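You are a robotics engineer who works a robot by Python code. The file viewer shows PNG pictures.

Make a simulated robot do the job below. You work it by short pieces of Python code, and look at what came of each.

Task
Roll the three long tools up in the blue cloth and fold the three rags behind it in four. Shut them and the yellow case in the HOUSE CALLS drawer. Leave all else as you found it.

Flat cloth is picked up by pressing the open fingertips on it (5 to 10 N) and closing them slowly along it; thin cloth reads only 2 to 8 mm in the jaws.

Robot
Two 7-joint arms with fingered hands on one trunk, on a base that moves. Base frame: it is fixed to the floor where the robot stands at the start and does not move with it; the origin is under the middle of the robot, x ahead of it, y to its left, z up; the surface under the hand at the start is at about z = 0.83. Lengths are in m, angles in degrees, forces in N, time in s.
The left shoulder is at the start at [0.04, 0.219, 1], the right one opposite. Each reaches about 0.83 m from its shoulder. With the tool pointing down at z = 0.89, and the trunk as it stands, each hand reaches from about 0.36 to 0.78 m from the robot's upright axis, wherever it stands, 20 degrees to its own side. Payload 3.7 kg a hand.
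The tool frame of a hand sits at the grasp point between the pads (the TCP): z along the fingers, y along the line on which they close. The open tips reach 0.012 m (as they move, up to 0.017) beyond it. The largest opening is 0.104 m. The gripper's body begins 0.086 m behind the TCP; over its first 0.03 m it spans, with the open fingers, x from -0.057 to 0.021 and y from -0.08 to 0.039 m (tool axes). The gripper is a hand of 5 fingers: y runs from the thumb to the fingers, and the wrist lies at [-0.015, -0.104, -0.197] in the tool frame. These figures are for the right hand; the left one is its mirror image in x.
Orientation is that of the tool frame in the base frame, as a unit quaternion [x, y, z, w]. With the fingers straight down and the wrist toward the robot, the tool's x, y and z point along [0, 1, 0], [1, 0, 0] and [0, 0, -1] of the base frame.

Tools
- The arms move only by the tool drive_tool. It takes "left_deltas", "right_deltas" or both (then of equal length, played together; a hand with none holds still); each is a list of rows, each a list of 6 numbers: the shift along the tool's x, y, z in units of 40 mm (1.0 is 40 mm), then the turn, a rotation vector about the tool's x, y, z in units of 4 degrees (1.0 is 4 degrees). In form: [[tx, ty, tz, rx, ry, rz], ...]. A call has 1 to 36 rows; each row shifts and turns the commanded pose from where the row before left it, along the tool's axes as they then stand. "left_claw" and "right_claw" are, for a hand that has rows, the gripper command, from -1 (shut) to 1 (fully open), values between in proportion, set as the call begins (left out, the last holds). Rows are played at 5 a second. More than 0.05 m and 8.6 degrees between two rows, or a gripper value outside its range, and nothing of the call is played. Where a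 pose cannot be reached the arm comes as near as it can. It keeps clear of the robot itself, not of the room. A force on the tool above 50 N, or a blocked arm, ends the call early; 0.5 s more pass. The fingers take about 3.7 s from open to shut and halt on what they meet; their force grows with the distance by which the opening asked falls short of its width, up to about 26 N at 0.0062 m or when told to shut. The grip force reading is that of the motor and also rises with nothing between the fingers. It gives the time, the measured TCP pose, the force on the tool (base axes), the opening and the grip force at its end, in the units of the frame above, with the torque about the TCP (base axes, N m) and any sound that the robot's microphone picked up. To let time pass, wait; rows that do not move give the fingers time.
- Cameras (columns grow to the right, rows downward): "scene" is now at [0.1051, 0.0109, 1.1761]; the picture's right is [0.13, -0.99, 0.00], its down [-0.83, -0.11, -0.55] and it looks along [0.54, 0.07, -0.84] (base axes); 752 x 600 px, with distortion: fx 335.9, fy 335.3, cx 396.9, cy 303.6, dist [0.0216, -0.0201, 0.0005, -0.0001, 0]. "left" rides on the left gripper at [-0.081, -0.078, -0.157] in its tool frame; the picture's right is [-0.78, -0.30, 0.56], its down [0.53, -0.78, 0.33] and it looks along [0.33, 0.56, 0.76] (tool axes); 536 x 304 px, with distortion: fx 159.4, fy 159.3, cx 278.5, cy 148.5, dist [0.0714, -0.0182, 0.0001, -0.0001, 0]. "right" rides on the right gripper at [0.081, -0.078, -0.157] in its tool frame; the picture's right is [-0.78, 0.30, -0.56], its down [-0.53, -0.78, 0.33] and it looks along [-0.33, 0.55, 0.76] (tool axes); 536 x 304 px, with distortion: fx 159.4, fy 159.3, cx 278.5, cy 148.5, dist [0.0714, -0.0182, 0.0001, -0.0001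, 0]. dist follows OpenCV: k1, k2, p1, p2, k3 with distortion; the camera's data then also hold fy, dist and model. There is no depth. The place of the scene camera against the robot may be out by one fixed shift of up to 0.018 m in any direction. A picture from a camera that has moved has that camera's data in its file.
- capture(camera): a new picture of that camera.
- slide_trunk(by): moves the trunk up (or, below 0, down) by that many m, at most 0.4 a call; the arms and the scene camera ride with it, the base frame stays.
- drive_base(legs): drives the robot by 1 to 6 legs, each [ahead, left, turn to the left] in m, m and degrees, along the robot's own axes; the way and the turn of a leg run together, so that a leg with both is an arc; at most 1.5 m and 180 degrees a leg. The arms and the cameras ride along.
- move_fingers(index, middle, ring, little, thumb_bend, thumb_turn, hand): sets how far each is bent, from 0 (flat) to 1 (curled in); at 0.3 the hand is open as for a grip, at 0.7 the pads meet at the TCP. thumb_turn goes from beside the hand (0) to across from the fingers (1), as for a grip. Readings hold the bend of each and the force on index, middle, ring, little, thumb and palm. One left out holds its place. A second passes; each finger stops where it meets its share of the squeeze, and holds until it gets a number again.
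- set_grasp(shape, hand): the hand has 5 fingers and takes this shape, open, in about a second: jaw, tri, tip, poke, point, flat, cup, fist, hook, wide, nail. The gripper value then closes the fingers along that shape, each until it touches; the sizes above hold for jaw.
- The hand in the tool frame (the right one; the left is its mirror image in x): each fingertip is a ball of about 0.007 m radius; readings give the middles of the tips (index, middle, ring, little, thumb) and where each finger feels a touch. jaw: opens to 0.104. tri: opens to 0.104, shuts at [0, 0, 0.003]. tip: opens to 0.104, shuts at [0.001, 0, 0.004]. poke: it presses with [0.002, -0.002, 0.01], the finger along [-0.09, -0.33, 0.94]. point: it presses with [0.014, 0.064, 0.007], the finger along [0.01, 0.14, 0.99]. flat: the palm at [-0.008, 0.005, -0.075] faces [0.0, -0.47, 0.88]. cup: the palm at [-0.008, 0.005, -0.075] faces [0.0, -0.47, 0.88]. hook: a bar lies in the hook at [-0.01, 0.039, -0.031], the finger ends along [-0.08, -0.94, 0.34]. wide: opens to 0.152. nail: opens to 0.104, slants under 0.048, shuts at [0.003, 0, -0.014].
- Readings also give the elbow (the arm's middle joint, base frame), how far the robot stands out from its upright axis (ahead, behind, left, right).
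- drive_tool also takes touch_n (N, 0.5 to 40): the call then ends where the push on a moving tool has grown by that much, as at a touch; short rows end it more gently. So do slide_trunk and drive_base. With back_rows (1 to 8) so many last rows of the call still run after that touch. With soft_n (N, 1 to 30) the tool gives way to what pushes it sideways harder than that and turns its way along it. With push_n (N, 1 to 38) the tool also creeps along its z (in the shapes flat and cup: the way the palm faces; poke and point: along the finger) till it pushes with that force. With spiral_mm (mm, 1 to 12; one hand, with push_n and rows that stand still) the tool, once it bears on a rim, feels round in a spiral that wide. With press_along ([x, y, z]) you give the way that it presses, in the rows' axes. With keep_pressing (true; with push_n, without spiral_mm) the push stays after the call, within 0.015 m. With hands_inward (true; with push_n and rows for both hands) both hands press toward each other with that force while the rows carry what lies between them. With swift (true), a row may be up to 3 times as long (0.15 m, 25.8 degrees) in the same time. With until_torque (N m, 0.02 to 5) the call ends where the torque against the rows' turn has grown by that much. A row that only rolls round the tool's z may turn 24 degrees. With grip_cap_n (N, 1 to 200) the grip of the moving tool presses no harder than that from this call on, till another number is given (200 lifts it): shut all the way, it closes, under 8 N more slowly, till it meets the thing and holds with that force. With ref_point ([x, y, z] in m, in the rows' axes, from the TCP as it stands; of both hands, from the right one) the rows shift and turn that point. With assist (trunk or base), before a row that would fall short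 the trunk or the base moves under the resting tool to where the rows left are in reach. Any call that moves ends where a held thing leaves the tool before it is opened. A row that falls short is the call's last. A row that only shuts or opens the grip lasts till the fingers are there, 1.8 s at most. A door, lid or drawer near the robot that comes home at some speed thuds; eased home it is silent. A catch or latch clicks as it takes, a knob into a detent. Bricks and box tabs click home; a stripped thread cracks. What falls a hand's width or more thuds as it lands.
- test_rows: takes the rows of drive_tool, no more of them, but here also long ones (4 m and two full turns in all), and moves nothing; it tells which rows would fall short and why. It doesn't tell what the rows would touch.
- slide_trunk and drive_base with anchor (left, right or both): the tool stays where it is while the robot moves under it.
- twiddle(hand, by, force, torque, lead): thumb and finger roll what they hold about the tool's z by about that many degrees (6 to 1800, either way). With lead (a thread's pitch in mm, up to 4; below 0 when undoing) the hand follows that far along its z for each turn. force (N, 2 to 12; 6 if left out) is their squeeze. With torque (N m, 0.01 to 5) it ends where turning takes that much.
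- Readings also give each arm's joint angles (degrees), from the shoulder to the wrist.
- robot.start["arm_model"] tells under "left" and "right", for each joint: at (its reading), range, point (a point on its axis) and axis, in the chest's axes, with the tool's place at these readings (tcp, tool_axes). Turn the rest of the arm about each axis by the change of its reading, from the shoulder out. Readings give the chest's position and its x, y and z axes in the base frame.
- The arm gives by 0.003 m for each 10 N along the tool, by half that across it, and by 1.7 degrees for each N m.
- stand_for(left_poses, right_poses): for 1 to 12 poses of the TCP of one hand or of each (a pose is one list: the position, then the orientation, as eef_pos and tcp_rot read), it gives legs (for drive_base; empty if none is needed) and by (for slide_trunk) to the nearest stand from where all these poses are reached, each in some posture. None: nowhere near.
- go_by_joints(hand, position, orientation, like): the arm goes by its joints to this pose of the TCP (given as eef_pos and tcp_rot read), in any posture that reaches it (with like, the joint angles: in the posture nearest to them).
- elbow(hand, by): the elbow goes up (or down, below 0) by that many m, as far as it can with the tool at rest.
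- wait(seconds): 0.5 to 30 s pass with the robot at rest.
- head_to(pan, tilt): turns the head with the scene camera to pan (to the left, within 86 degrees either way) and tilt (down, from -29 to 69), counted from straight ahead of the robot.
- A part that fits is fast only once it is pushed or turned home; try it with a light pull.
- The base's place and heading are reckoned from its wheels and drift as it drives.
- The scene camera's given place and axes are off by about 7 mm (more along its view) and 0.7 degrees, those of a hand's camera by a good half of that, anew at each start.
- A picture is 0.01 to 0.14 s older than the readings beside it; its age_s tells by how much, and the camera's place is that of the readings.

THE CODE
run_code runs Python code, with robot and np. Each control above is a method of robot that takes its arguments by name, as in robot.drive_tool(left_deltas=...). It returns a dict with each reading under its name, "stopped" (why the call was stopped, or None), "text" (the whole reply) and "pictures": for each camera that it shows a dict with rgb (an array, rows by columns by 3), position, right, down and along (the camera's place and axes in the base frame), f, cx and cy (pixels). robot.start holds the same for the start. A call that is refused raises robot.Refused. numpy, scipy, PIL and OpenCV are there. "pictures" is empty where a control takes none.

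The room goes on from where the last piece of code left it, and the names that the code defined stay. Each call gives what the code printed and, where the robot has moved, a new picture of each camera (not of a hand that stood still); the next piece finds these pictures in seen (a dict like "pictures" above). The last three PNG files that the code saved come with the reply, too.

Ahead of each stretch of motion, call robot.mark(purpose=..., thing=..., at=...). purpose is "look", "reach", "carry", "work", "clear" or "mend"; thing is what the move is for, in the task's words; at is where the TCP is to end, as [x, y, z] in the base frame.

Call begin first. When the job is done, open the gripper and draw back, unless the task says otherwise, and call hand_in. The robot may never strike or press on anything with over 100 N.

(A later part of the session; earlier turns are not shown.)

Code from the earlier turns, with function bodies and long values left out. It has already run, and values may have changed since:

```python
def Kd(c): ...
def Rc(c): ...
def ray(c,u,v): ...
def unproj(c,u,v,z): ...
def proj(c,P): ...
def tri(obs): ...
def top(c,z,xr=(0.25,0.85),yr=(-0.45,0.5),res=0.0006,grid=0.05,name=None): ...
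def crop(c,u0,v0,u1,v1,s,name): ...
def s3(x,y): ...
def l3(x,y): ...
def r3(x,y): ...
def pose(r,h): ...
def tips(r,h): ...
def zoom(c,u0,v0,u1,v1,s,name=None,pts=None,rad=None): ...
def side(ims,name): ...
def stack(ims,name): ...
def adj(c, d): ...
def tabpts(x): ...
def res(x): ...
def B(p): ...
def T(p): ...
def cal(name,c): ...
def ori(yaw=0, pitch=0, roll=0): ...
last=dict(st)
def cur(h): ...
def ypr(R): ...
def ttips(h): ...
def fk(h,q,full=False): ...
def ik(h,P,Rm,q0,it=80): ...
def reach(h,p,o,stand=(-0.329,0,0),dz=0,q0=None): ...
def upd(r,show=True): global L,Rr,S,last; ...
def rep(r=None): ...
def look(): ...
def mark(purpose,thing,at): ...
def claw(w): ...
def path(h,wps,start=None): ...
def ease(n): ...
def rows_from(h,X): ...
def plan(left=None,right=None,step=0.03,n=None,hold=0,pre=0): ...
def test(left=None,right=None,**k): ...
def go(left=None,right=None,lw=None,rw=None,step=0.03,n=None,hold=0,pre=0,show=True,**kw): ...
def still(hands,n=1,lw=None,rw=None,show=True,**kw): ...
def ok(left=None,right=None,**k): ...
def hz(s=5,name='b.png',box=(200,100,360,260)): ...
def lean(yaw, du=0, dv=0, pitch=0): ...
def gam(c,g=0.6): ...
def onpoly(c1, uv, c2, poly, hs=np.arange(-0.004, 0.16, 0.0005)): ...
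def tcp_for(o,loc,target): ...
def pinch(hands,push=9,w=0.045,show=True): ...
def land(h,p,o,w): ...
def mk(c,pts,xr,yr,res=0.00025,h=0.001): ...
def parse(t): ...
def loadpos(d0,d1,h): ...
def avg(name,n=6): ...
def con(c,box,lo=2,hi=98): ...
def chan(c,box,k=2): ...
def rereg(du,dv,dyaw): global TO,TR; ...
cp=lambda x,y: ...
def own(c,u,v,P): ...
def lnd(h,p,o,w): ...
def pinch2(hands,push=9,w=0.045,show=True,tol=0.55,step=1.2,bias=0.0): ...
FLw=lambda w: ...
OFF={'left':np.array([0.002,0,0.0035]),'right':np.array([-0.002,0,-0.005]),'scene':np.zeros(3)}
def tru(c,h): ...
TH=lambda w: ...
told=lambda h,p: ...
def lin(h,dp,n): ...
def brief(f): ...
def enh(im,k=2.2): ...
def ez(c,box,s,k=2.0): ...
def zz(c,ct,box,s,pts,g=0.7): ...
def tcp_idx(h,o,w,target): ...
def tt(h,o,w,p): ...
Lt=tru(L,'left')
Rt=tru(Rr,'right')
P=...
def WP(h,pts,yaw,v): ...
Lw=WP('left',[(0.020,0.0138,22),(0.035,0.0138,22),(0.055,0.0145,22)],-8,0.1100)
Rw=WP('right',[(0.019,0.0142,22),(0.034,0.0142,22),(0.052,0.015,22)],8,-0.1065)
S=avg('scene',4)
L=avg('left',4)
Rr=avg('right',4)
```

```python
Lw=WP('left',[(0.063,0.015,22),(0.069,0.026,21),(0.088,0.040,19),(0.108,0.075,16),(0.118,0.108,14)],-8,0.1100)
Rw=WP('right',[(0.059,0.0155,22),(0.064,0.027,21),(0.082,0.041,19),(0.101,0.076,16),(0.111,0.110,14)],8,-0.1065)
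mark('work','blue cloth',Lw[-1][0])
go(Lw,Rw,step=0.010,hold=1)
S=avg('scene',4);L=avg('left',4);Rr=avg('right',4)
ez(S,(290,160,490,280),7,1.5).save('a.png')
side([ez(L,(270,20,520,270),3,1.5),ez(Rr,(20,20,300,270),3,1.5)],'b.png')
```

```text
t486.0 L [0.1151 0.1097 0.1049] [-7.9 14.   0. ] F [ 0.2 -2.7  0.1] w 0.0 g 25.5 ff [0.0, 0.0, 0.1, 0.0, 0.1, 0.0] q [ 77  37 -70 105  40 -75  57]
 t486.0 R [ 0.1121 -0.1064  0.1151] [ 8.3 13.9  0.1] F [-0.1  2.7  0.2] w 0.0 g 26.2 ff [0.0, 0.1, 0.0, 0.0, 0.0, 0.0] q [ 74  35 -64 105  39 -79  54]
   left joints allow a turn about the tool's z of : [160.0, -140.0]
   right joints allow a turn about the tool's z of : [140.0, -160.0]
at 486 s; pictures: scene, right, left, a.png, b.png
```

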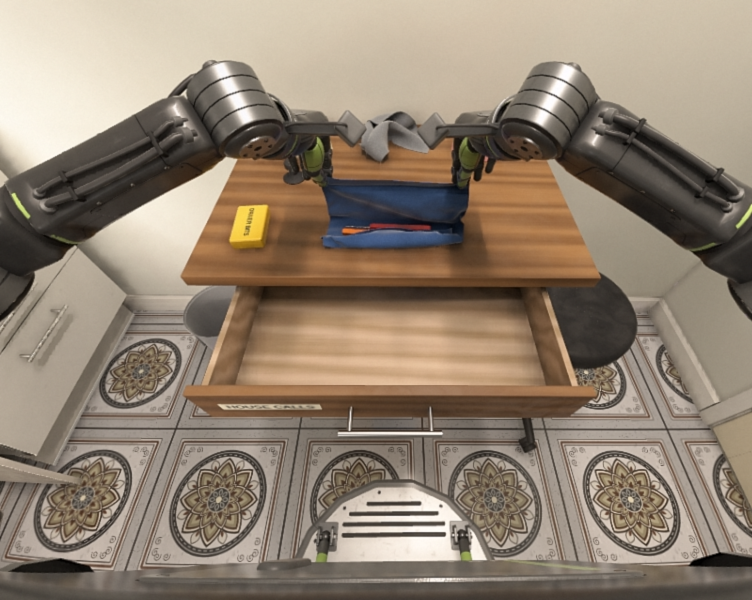

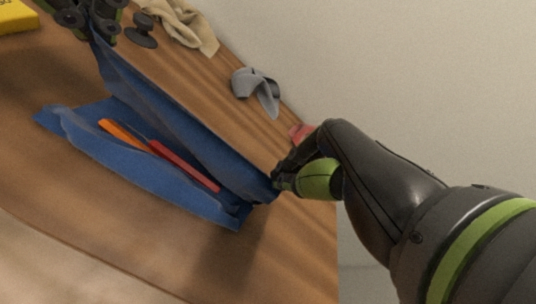

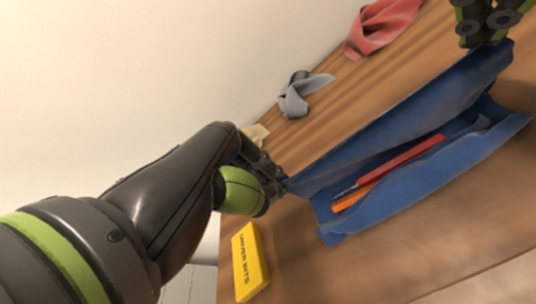

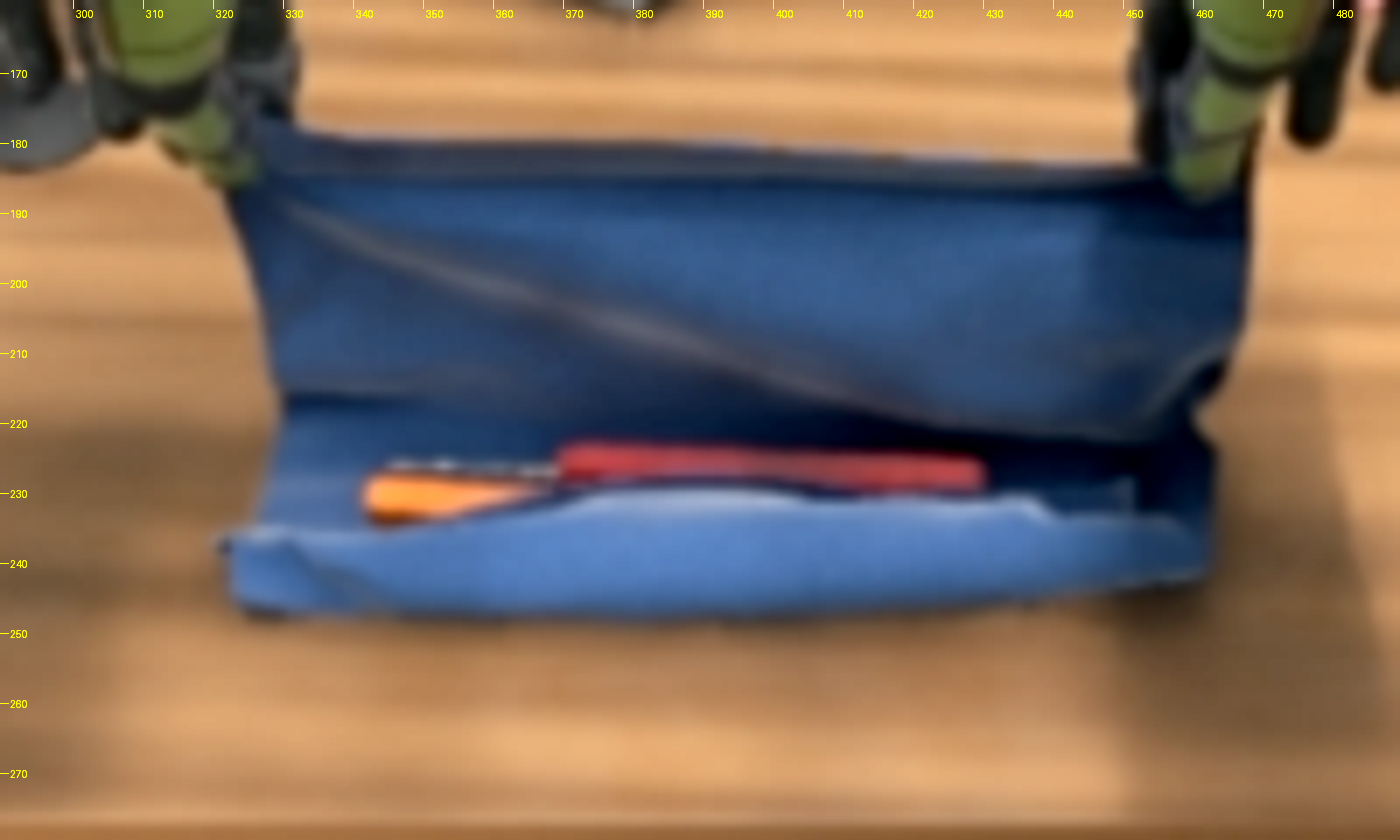

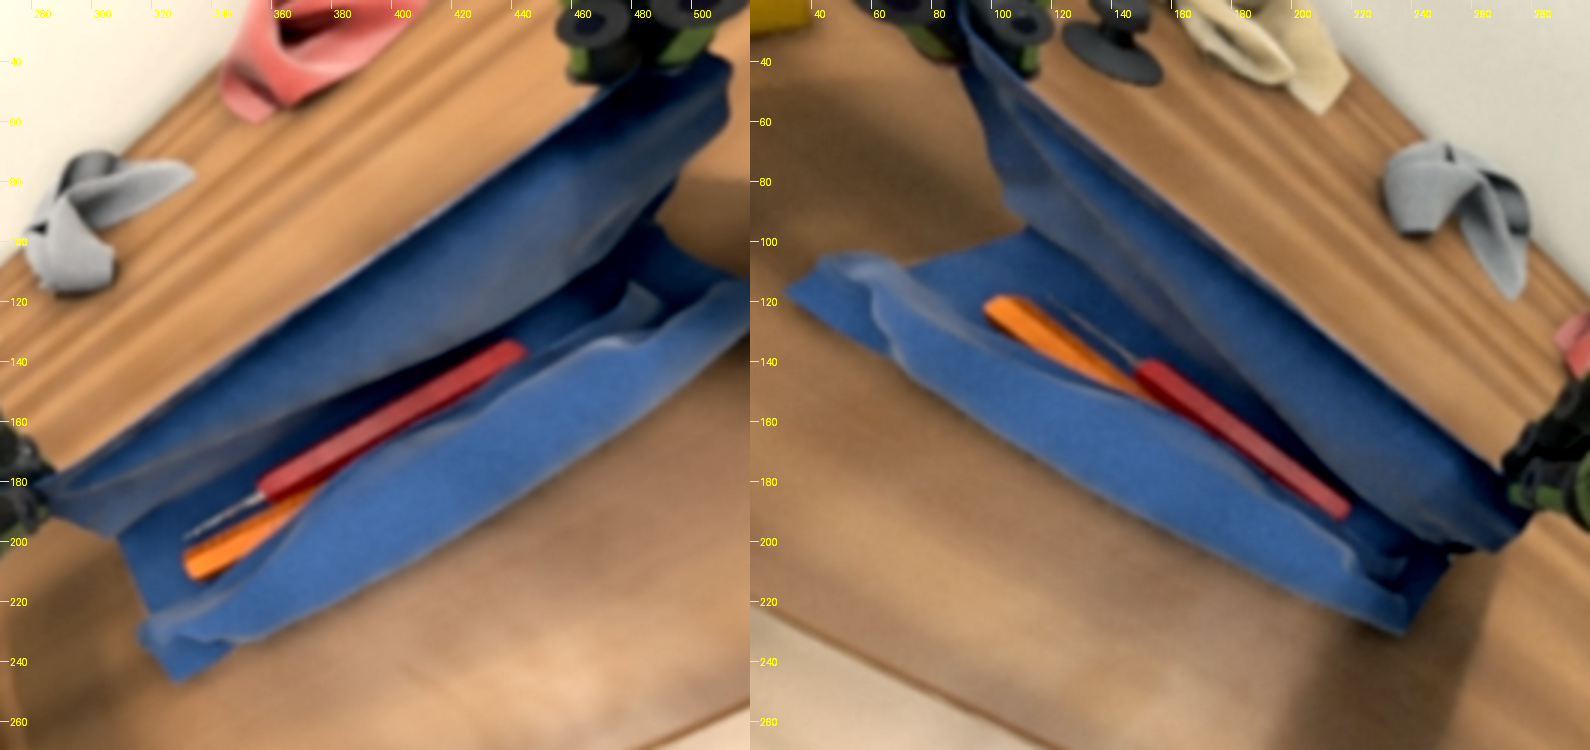

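```python
Lt=tru(L,'left');Rt=tru(Rr,'right')
P={'near corner L':[(S,321,237),(Lt,315,231),(Rt,43,105)],
'near fold L end':[(S,323,246),(Lt,329,246),(Rt,32,116)],
'orange L end':[(S,342.5,231),(Lt,333,208),(Rt,101,121)],
'red tip':[(S,345,226),(Lt,332,199),(Rt,119,119)],
'red handle L':[(S,369.5,225.5),(Lt,357,183),(Rt,151,142)],
'red R':[(S,429.5,227),(Lt,443,135),(Rt,217,190)],
'fold R end':[(S,462,241),(Rt,237,230)],
'near corner R':[(S,451,228),(Lt,483,114)],
'far fold L':[(S,330,217),(Lt,309,198),(Rt,112,96)],
'hem mid':[(S,390,228),(Lt,392,169),(Rt,155,156)]}
for k,v in P.items(): print(k,tri(v))
top(gam(S,0.8),0.008,(0.02,0.2),(-0.17,0.17),res=0.00025,grid=0.02,name='c.png')
side([ez(L,(380,85,536,200),6,2.0),ez(Rr,(150,130,280,240),6,2.0)],'b.png')
```

```text
near corner L (array([0.0844, 0.1274, 0.0111]), [0.0017, 0.0037, 0.003])
near fold L end (array([0.0671, 0.1217, 0.0062]), [0.0013, 0.0014, 0.0025])
orange L end (array([0.1012, 0.09  , 0.0097]), [0.0009, 0.0011, 0.0011])
red tip (array([0.1153, 0.0854, 0.0082]), [0.0012, 0.0016, 0.0011])
red handle L (array([0.1126, 0.0411, 0.0116]), [0.0002, 0.0002, 0.0003])
red R (array([ 0.1041, -0.0664,  0.0166]), [0.0014, 0.0001, 0.0014])
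fold R end (array([ 0.0783, -0.1237,  0.0065]), [0.0016, 0.0016])
near corner R (array([ 0.1017, -0.106 ,  0.0157]), [0.0008, 0.0008])
far fold L (array([0.136 , 0.1153, 0.0107]), [0.0007, 0.0007, 0.0004])
hem mid (array([0.0841, 0.0071, 0.0409]), [0.0077, 0.0067, 0.008])
at 486 s; pictures: c.png, b.png
```

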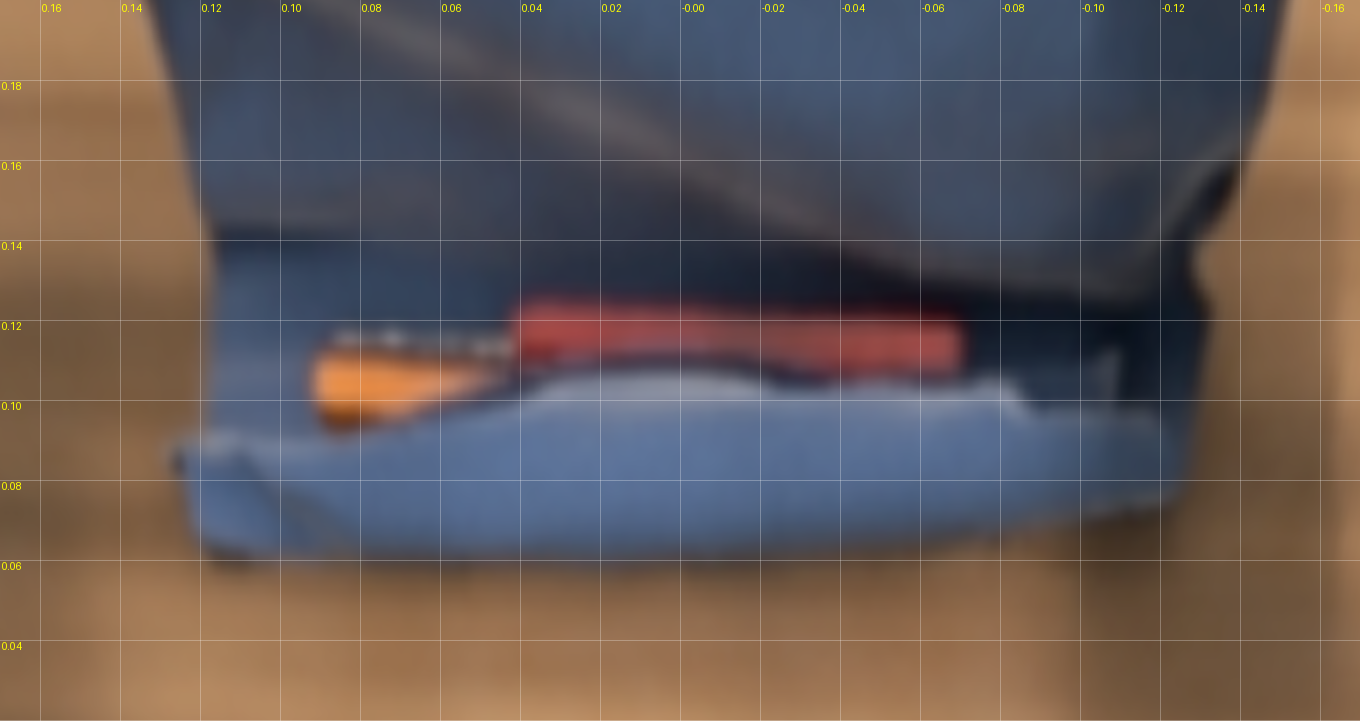

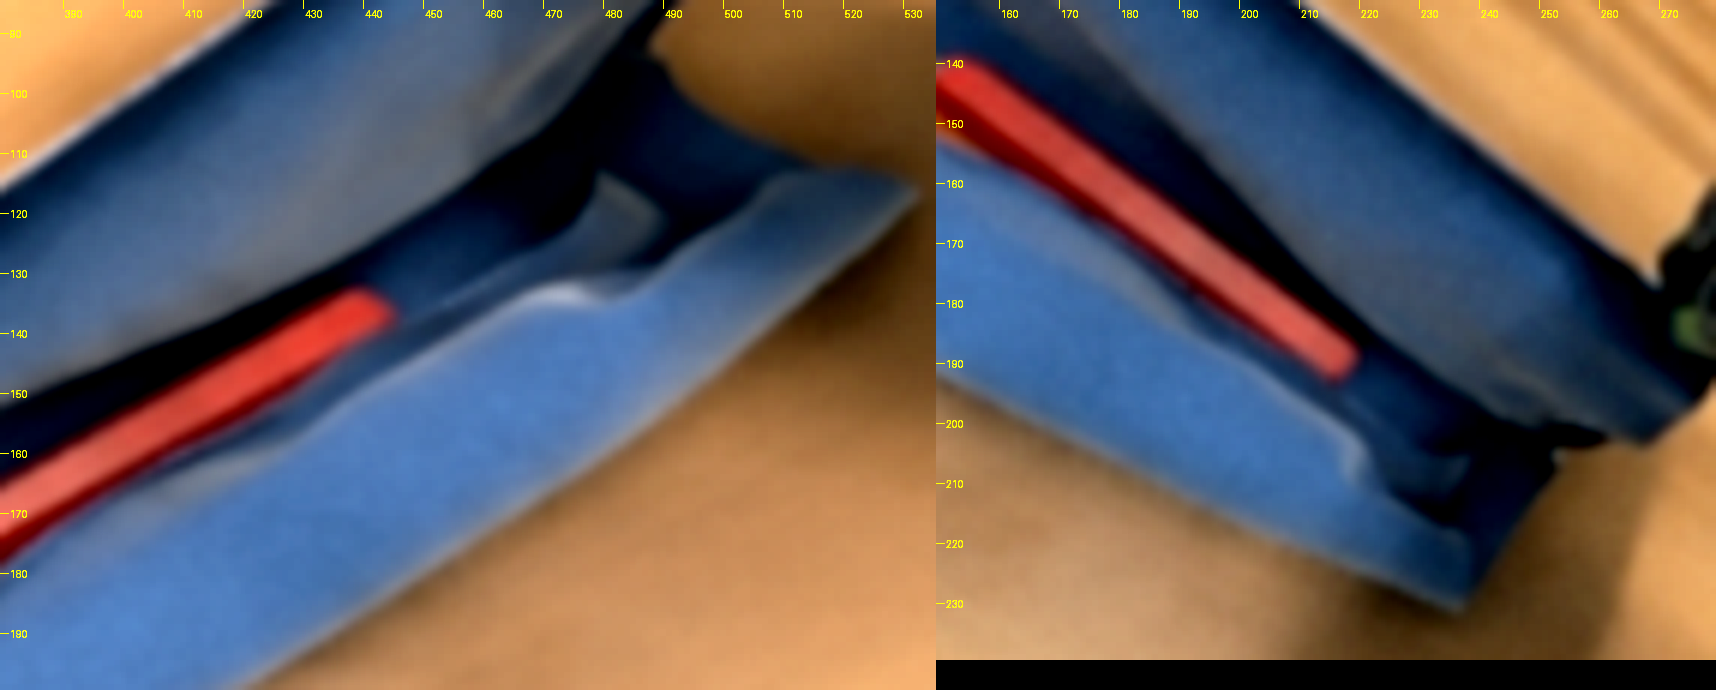

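```python
Lw=WP('left',[(0.085,0.113,17),(0.047,0.091,21),(0.031,0.070,24)],-8,0.1095)
Rw=WP('right',[(0.078,0.117,17),(0.040,0.094,21),(0.024,0.072,24)],8,-0.106)
mark('work','blue cloth',Lw[-1][0])
go(Lw,Rw,step=0.012,hold=1)
S=avg('scene',4);L=avg('left',4);Rr=avg('right',4)
ez(S,(290,180,490,290),7,1.5).save('a.png')
side([ez(L,(250,0,520,250),3,1.5),ez(Rr,(30,0,300,250),3,1.5)],'b.png')
```

```text
t489.4 L [0.0294 0.1103 0.066 ] [-7.7 24.2  0.1] F [-0.  -2.2  0.2] w 0.0 g 26.2 ff [0.1, 0.0, 0.0, 0.0, 0.0, 0.1] q [ 67  46 -76 129  17 -79  74]
 t489.4 R [ 0.026  -0.1069  0.0758] [ 7.8 24.2 -0.1] F [0.1 2.8 0.4] w 0.0 g 25.9 ff [0.0, 0.0, 0.1, 0.1, 0.0, 0.0] q [ 63  44 -69 130  18 -82  70]
   left joints allow a turn about the tool's z of : [250.0, -40.0]
   right joints allow a turn about the tool's z of : [40.0, -250.0]
at 489 s; pictures: scene, right, left, a.png, b.png
```

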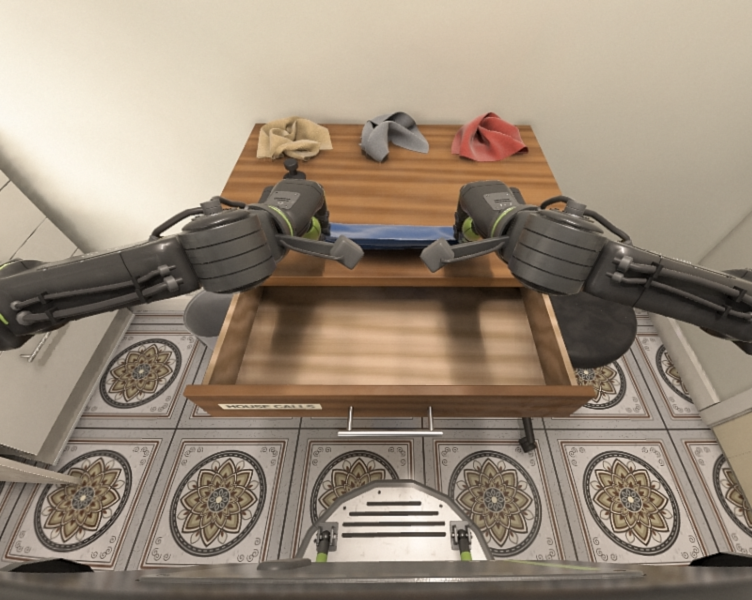

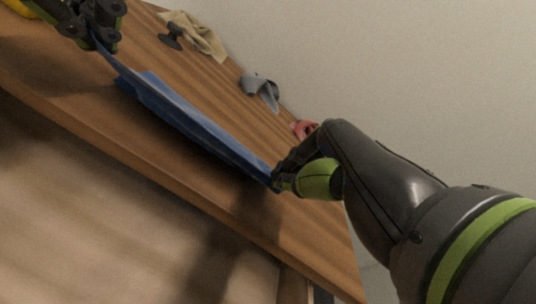

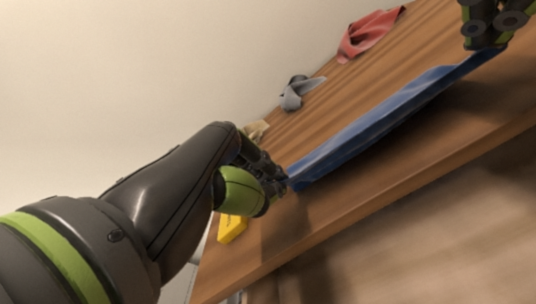

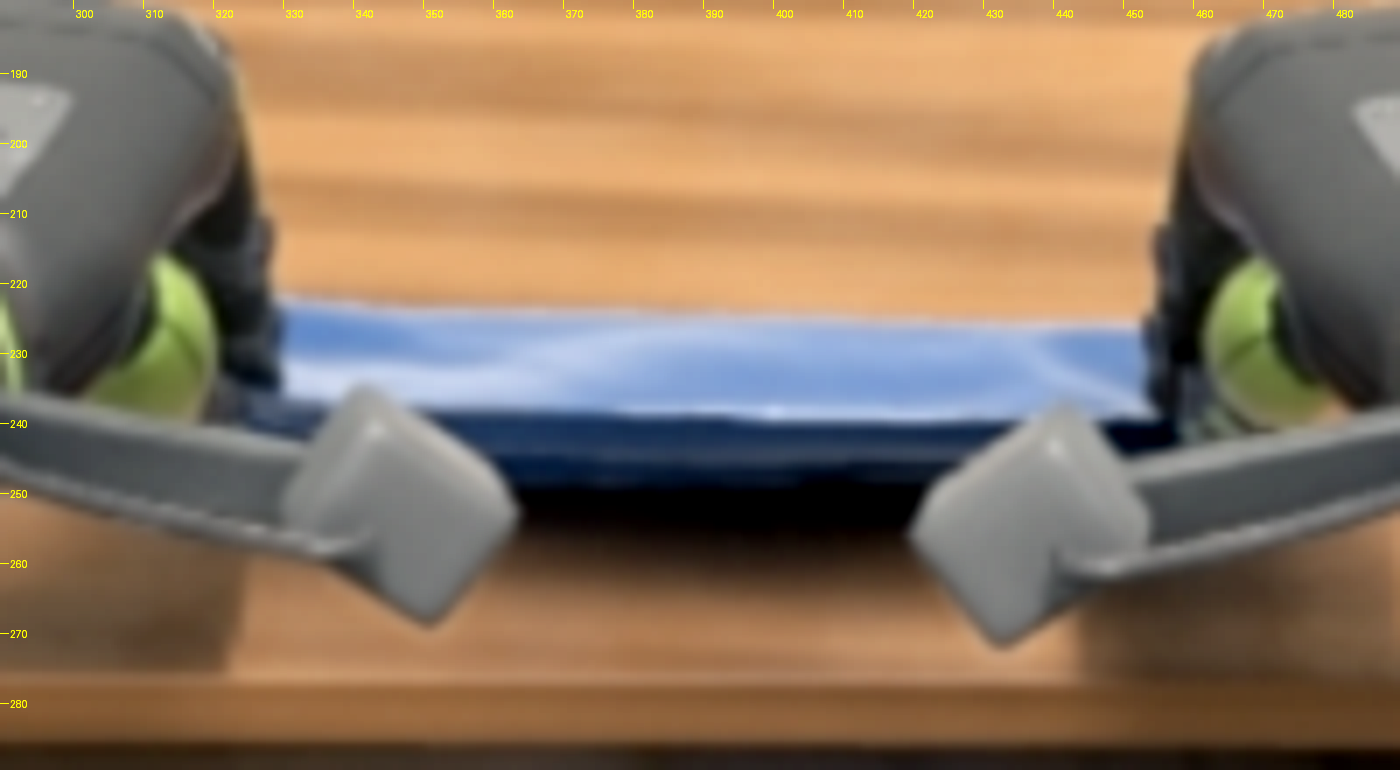

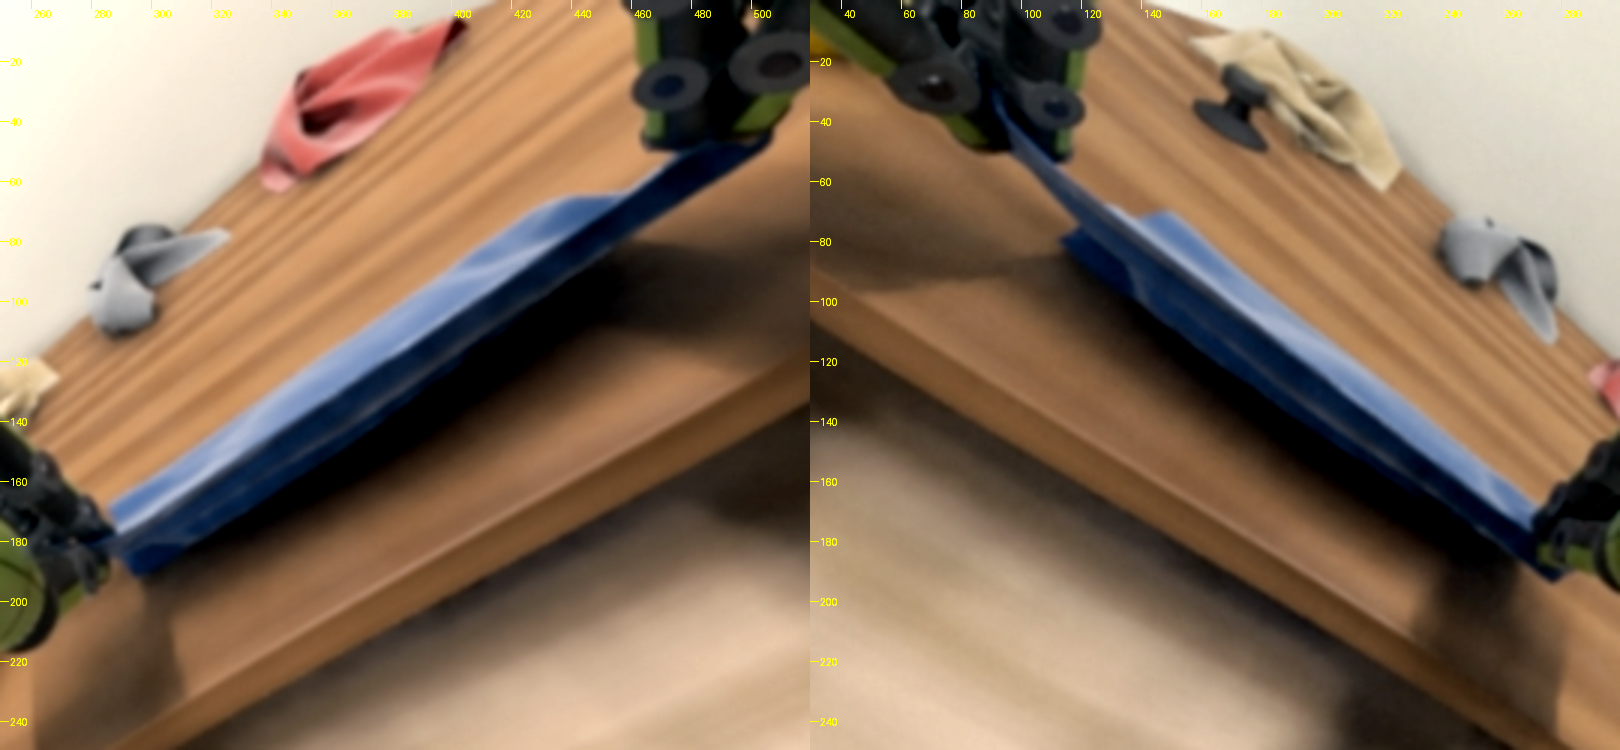

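```python
Lw=WP('left',[(0.023,0.045,28),(0.024,0.018,32)],-8,0.1095)
Rw=WP('right',[(0.017,0.046,28),(0.019,0.0185,32)],8,-0.106)
mark('work','blue cloth',Lw[-1][0])
go(Lw,Rw,step=0.012)
S1=avg('scene',3)
mark('clear','blue cloth',Lw[-1][0])
rows=[[0,-0.010/0.04/5,0,0,0,0]]*5+[[0.]*6]
r=robot.drive_tool(left_deltas=rows,right_deltas=rows,left_claw=claw(0.022),right_claw=claw(0.022));upd(r)
S=avg('scene',4);L=avg('left',4);Rr=avg('right',4)
ez(S,(290,190,490,300),7,1.5).save('a.png')
side([ez(L,(250,0,520,250),3,1.5),ez(Rr,(30,0,300,250),3,1.5)],'b.png')
```

```text
t491.4 L [0.0224 0.11   0.0142] [-8.  31.9  0.4] F [ 0.2 -0.9  0.6] w 0.0 g 26.0 ff [0.0, 0.1, 0.0, 0.1, 0.1, 0.0] q [ 55  47 -80 129  -6 -74  81]
 t491.4 R [ 0.022  -0.1059  0.0238] [ 7.8 32.  -0.2] F [-0.1  1.5  0.5] w 0.0 g 26.0 ff [0.1, 0.0, 0.1, 0.1, 0.1, 0.1] q [ 52  45 -75 129  -5 -75  77]
   left joints allow a turn about the tool's z of : [80.0, -80.0]
   right joints allow a turn about the tool's z of : [80.0, -70.0]
 t493.2 L [0.0163 0.1116 0.0145] [-7.8 32.6  0.1] F [3.2 0.1 9.9] w 0.0232 g 0.0 ff [0.1, 0.1, 0.1, 0.1, 9.7, 0.1] q [ 54  47 -80 130  -8 -74  82]
 t493.2 R [ 0.0142 -0.1071  0.0223] [ 7.8 32.5  0. ] F [2.3 0.5 7.4] w 0.0232 g 0.0 ff [0.0, 0.0, 0.1, 0.0, 6.8, 0.1] q [ 51  46 -76 131  -7 -76  78]
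   left_touch : [None, None, None, None, [-0.0034, -0.0165, 0.0108]]
   right_touch : [None, None, None, None, [0.0032, -0.0177, 0.0108]]
   left joints allow a turn about the tool's z of : [80.0, -80.0]
   right joints allow a turn about the tool's z of : [80.0, -80.0]
at 493 s; pictures: scene, right, left, a.png, b.png
```

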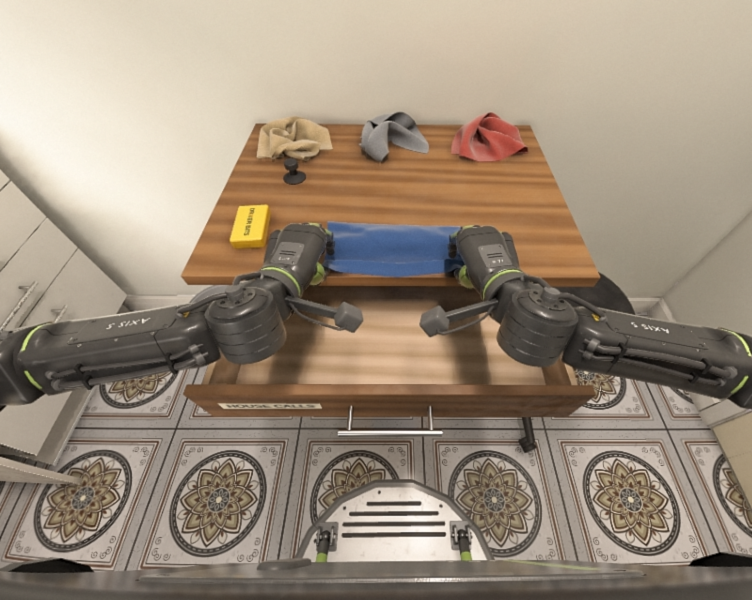

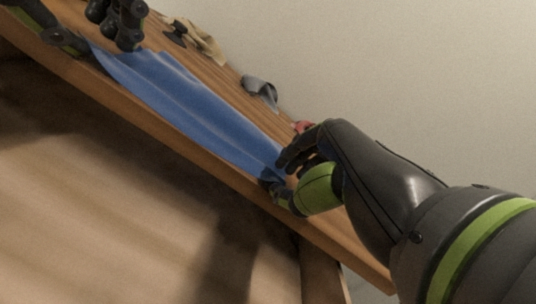

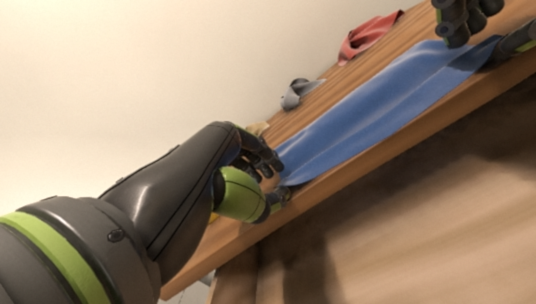

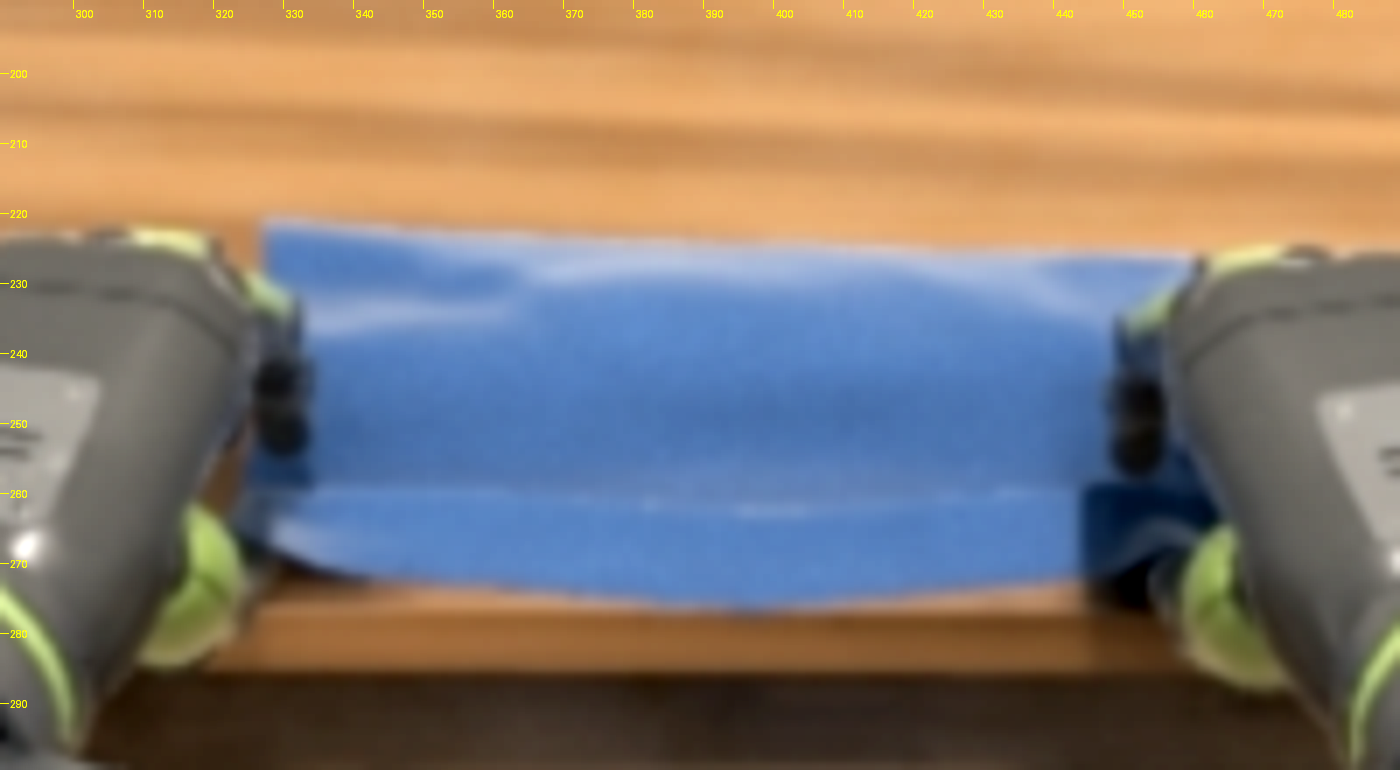

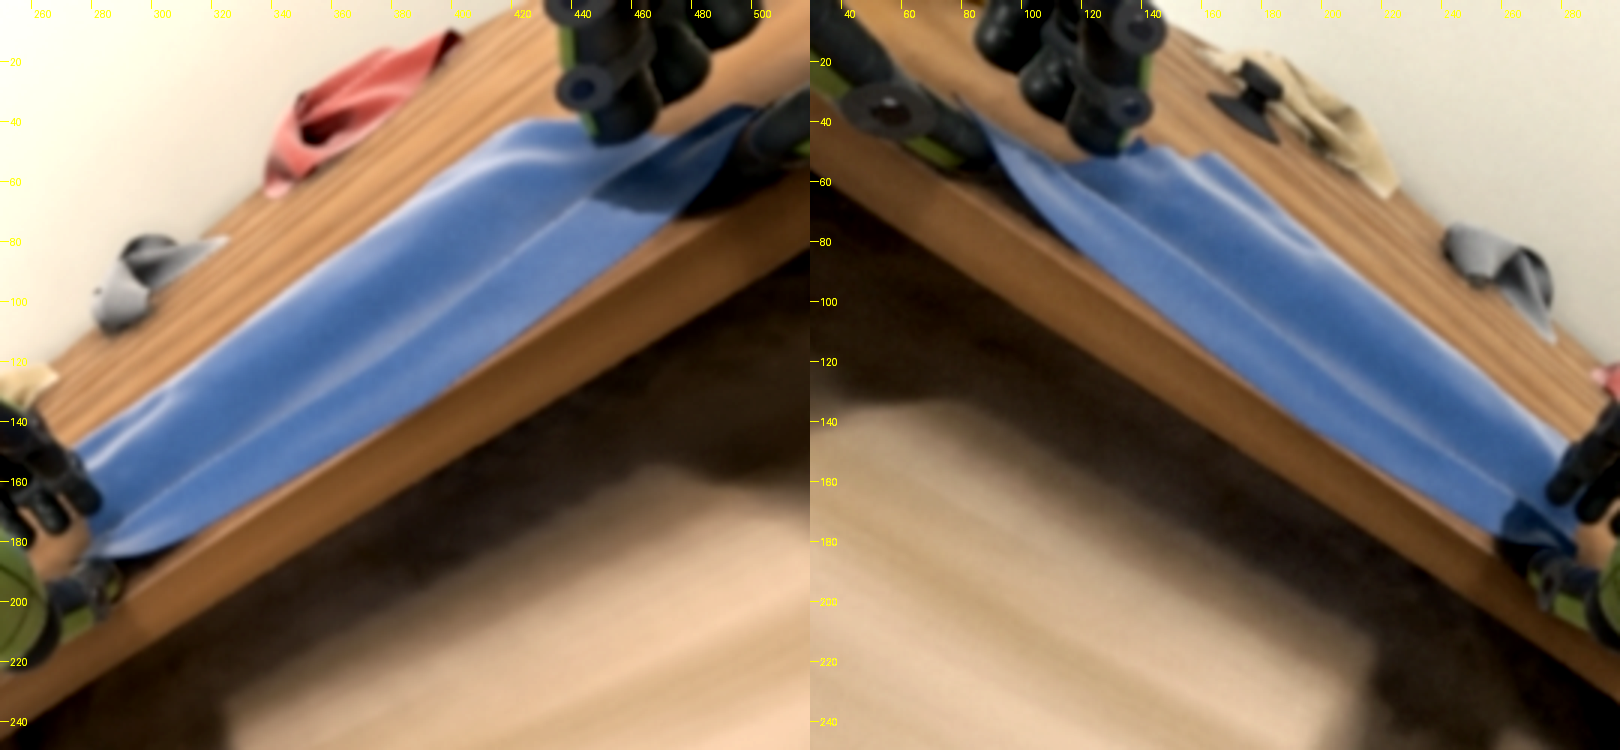

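```python
Lw=[((0.002,0.114,0.019),(-8,32,0)),((-0.008,0.125,0.03),(-10,31,0)),((-0.01,0.2,0.075),(-25,22,0)),((0.0,0.25,0.09),(-35,18,0))]
Rw=[((0.0,-0.109,0.027),(8,32,0)),((-0.009,-0.112,0.04),(8,31,0)),((0.03,-0.07,0.085),(4,15,0)),((0.088,0.010,0.075),(-2,0,0))]
if ok(Lw,Rw,step=0.02):
    mark('reach','tool roll',Rw[-1][0])
    go(Lw[:2],Rw[:2],step=0.012,show=False)
    go(Lw[2:],Rw[2:],rw=0.085,step=0.025,hold=1)
    S=avg('scene',4);L=avg('left',4);Rr=avg('right',4)
    top(gam(S,0.8),0.01,(-0.03,0.17),(-0.17,0.17),res=0.0003,grid=0.02,name='a.png')
    side([ez(L,(230,0,536,230),3,1.5),ez(Rr,(100,40,400,270),3,1.5)],'b.png')
```

```text
t497.8 L [0.0008 0.2501 0.0891] [-35.1  18.2  -0.1] F [0.1 0.4 0.1] w 0.0221 g 0.0 ff [0.0, 0.0, 0.0, 0.0, 0.0, 0.0] q [ 77  80 -78 121  80 -36   9]
 t497.8 R [0.0873 0.0108 0.0745] [-2.1  0.  -0.2] F [ 0.2 -0.2  0. ] w 0.0856 g 0.1 ff [0.0, 0.0, 0.0, 0.0, 0.1, 0.0] q [ 74  10 -66  88  37 -96  65]
   left joints allow a turn about the tool's z of : [190.0, -140.0]
   right joints allow a turn about the tool's z of : [90.0, -120.0]
at 498 s; pictures: scene, right, left, a.png, b.png
```

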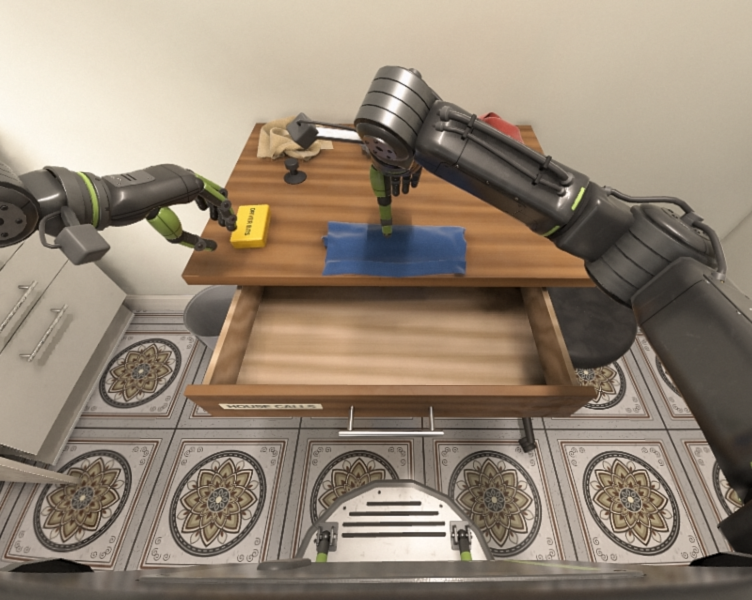

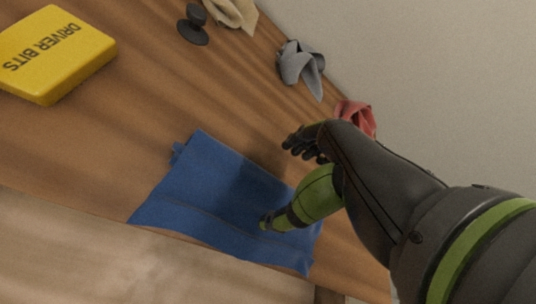

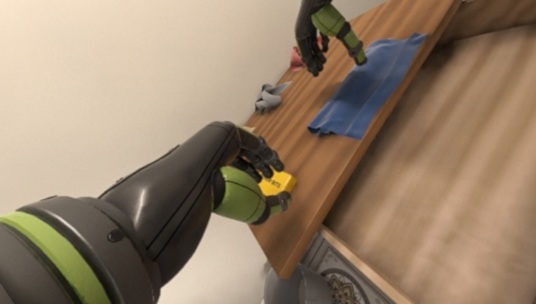

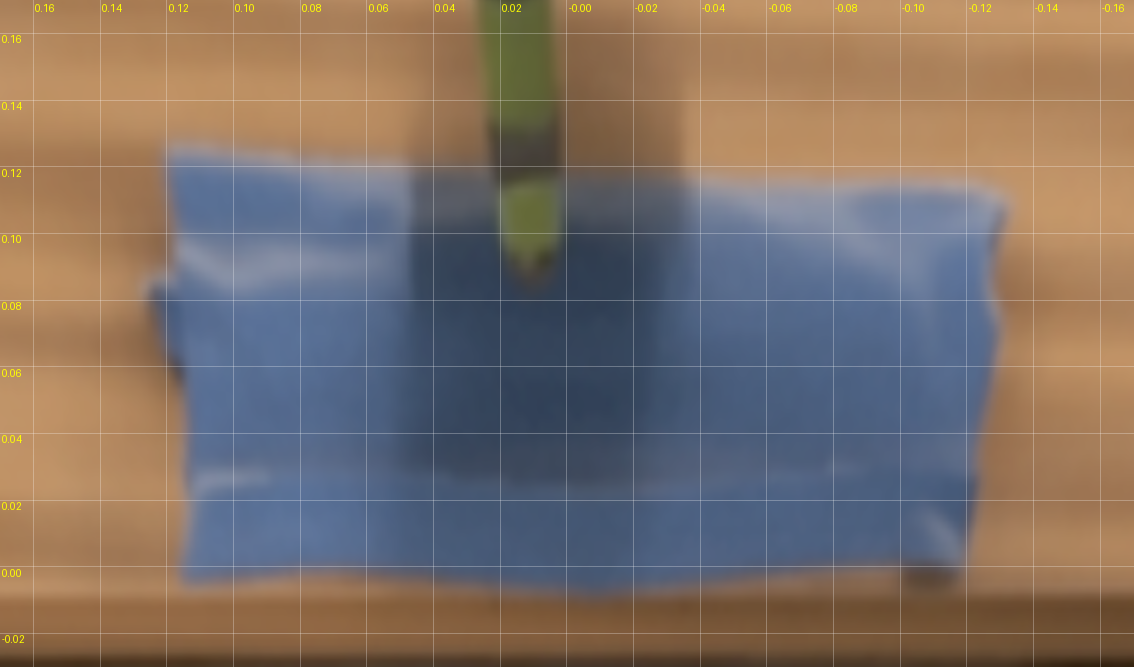

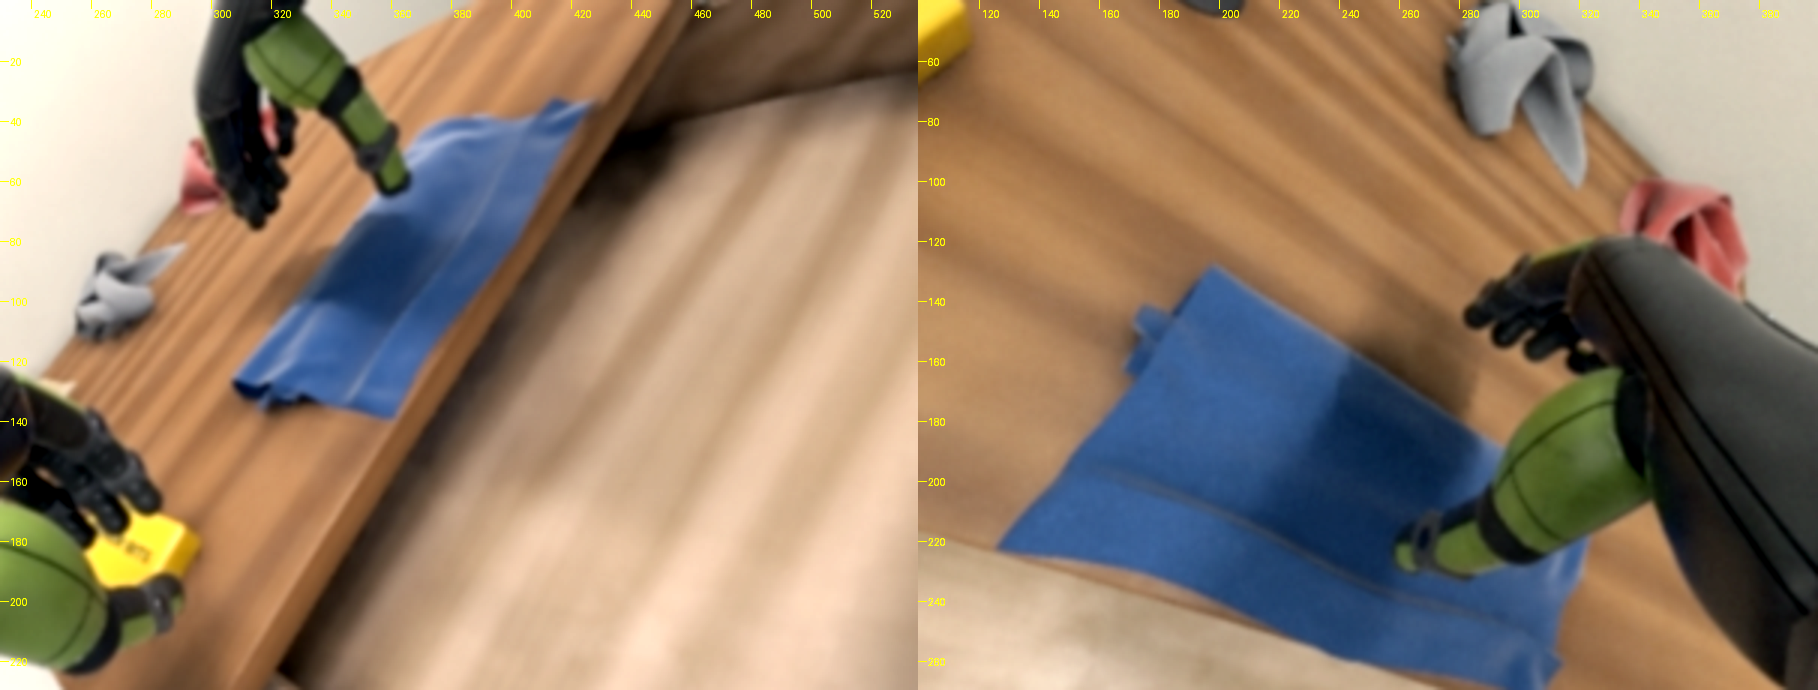

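```python
print(last['right_fingertips'])
Rw=[((0.089,0.012,0.021),(-2,0,0))]
mark('reach','tool roll',Rw[-1][0])
go(None,Rw,step=0.012,touch_n=3)
print(ttips('right')+OFF['right'])
still(['right'],n=12,rw=0.036,grip_cap_n=5)
print(ttips('right')+OFF['right'])
S=avg('scene',4);L=avg('left',4);Rr=avg('right',4)
ez(S,(290,190,490,300),7,1.5).save('a.png')
side([ez(L,(280,20,440,170),5,1.5),ez(Rr,(100,60,400,300),3,1.5)],'b.png')
```

```text
[[0.0055, 0.0487, 0.0037], [-0.0107, 0.0492, 0.0036], [-0.0286, 0.0507, -0.0002], [-0.0421, 0.0461, -0.0132], [-0.0001, -0.0502, 0.0032]]
 t500.6 L [0.0008 0.2501 0.0891] [-35.1  18.2  -0.1] F [0.1 0.5 0.1] w 0.0221 g 0.1 ff [0.1, 0.0, 0.0, 0.0, 0.0, 0.1] q [ 77  80 -78 121  80 -36   9]
 t500.6 R [0.0889 0.0121 0.021 ] [-2.1  0.  -0.2] F [ 0.  -0.2  0.1] w 0.0856 g 0.1 ff [0.0, 0.1, 0.1, 0.1, 0.0, 0.0] q [ 69  11 -69  87  33 -92  66]
   right joints allow a turn about the tool's z of : [80.0, -120.0]
[[ 0.1358  0.0158  0.0123]
 [ 0.1357 -0.0004  0.0125]
 [ 0.1365 -0.0183  0.0163]
 [ 0.1314 -0.0316  0.0294]
 [ 0.0367  0.0139  0.0128]]
 t504.1 L [0.0004 0.2501 0.089 ] [-35.1  18.2  -0.1] F [0.  0.4 0.2] w 0.0221 g 0.1 ff [0.0, 0.0, 0.1, 0.1, 0.1, 0.1] q [ 77  80 -78 121  80 -36   9]
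 t504.1 R [0.089  0.0119 0.0218] [-2.1  0.  -0.2] F [ 0.6 -0.2  2.3] w 0.0254 g 0.8 ff [0.0, 0.1, 0.2, 0.0, 0.0, 0.0] q [ 69  11 -68  87  33 -92  66]
   left_mean force : [0.13, 0.52, 0.16]
   right_mean force : [0.2, -0.22, 1.93]
   right joints allow a turn about the tool's z of : [80.0, -120.0]
[[ 0.1058  0.0175  0.0126]
 [ 0.1049 -0.      0.0126]
 [ 0.1003 -0.0166  0.0165]
 [ 0.1005 -0.0308  0.0297]
 [ 0.063   0.0133  0.0138]]
at 504 s; pictures: scene, right, a.png, b.png
```

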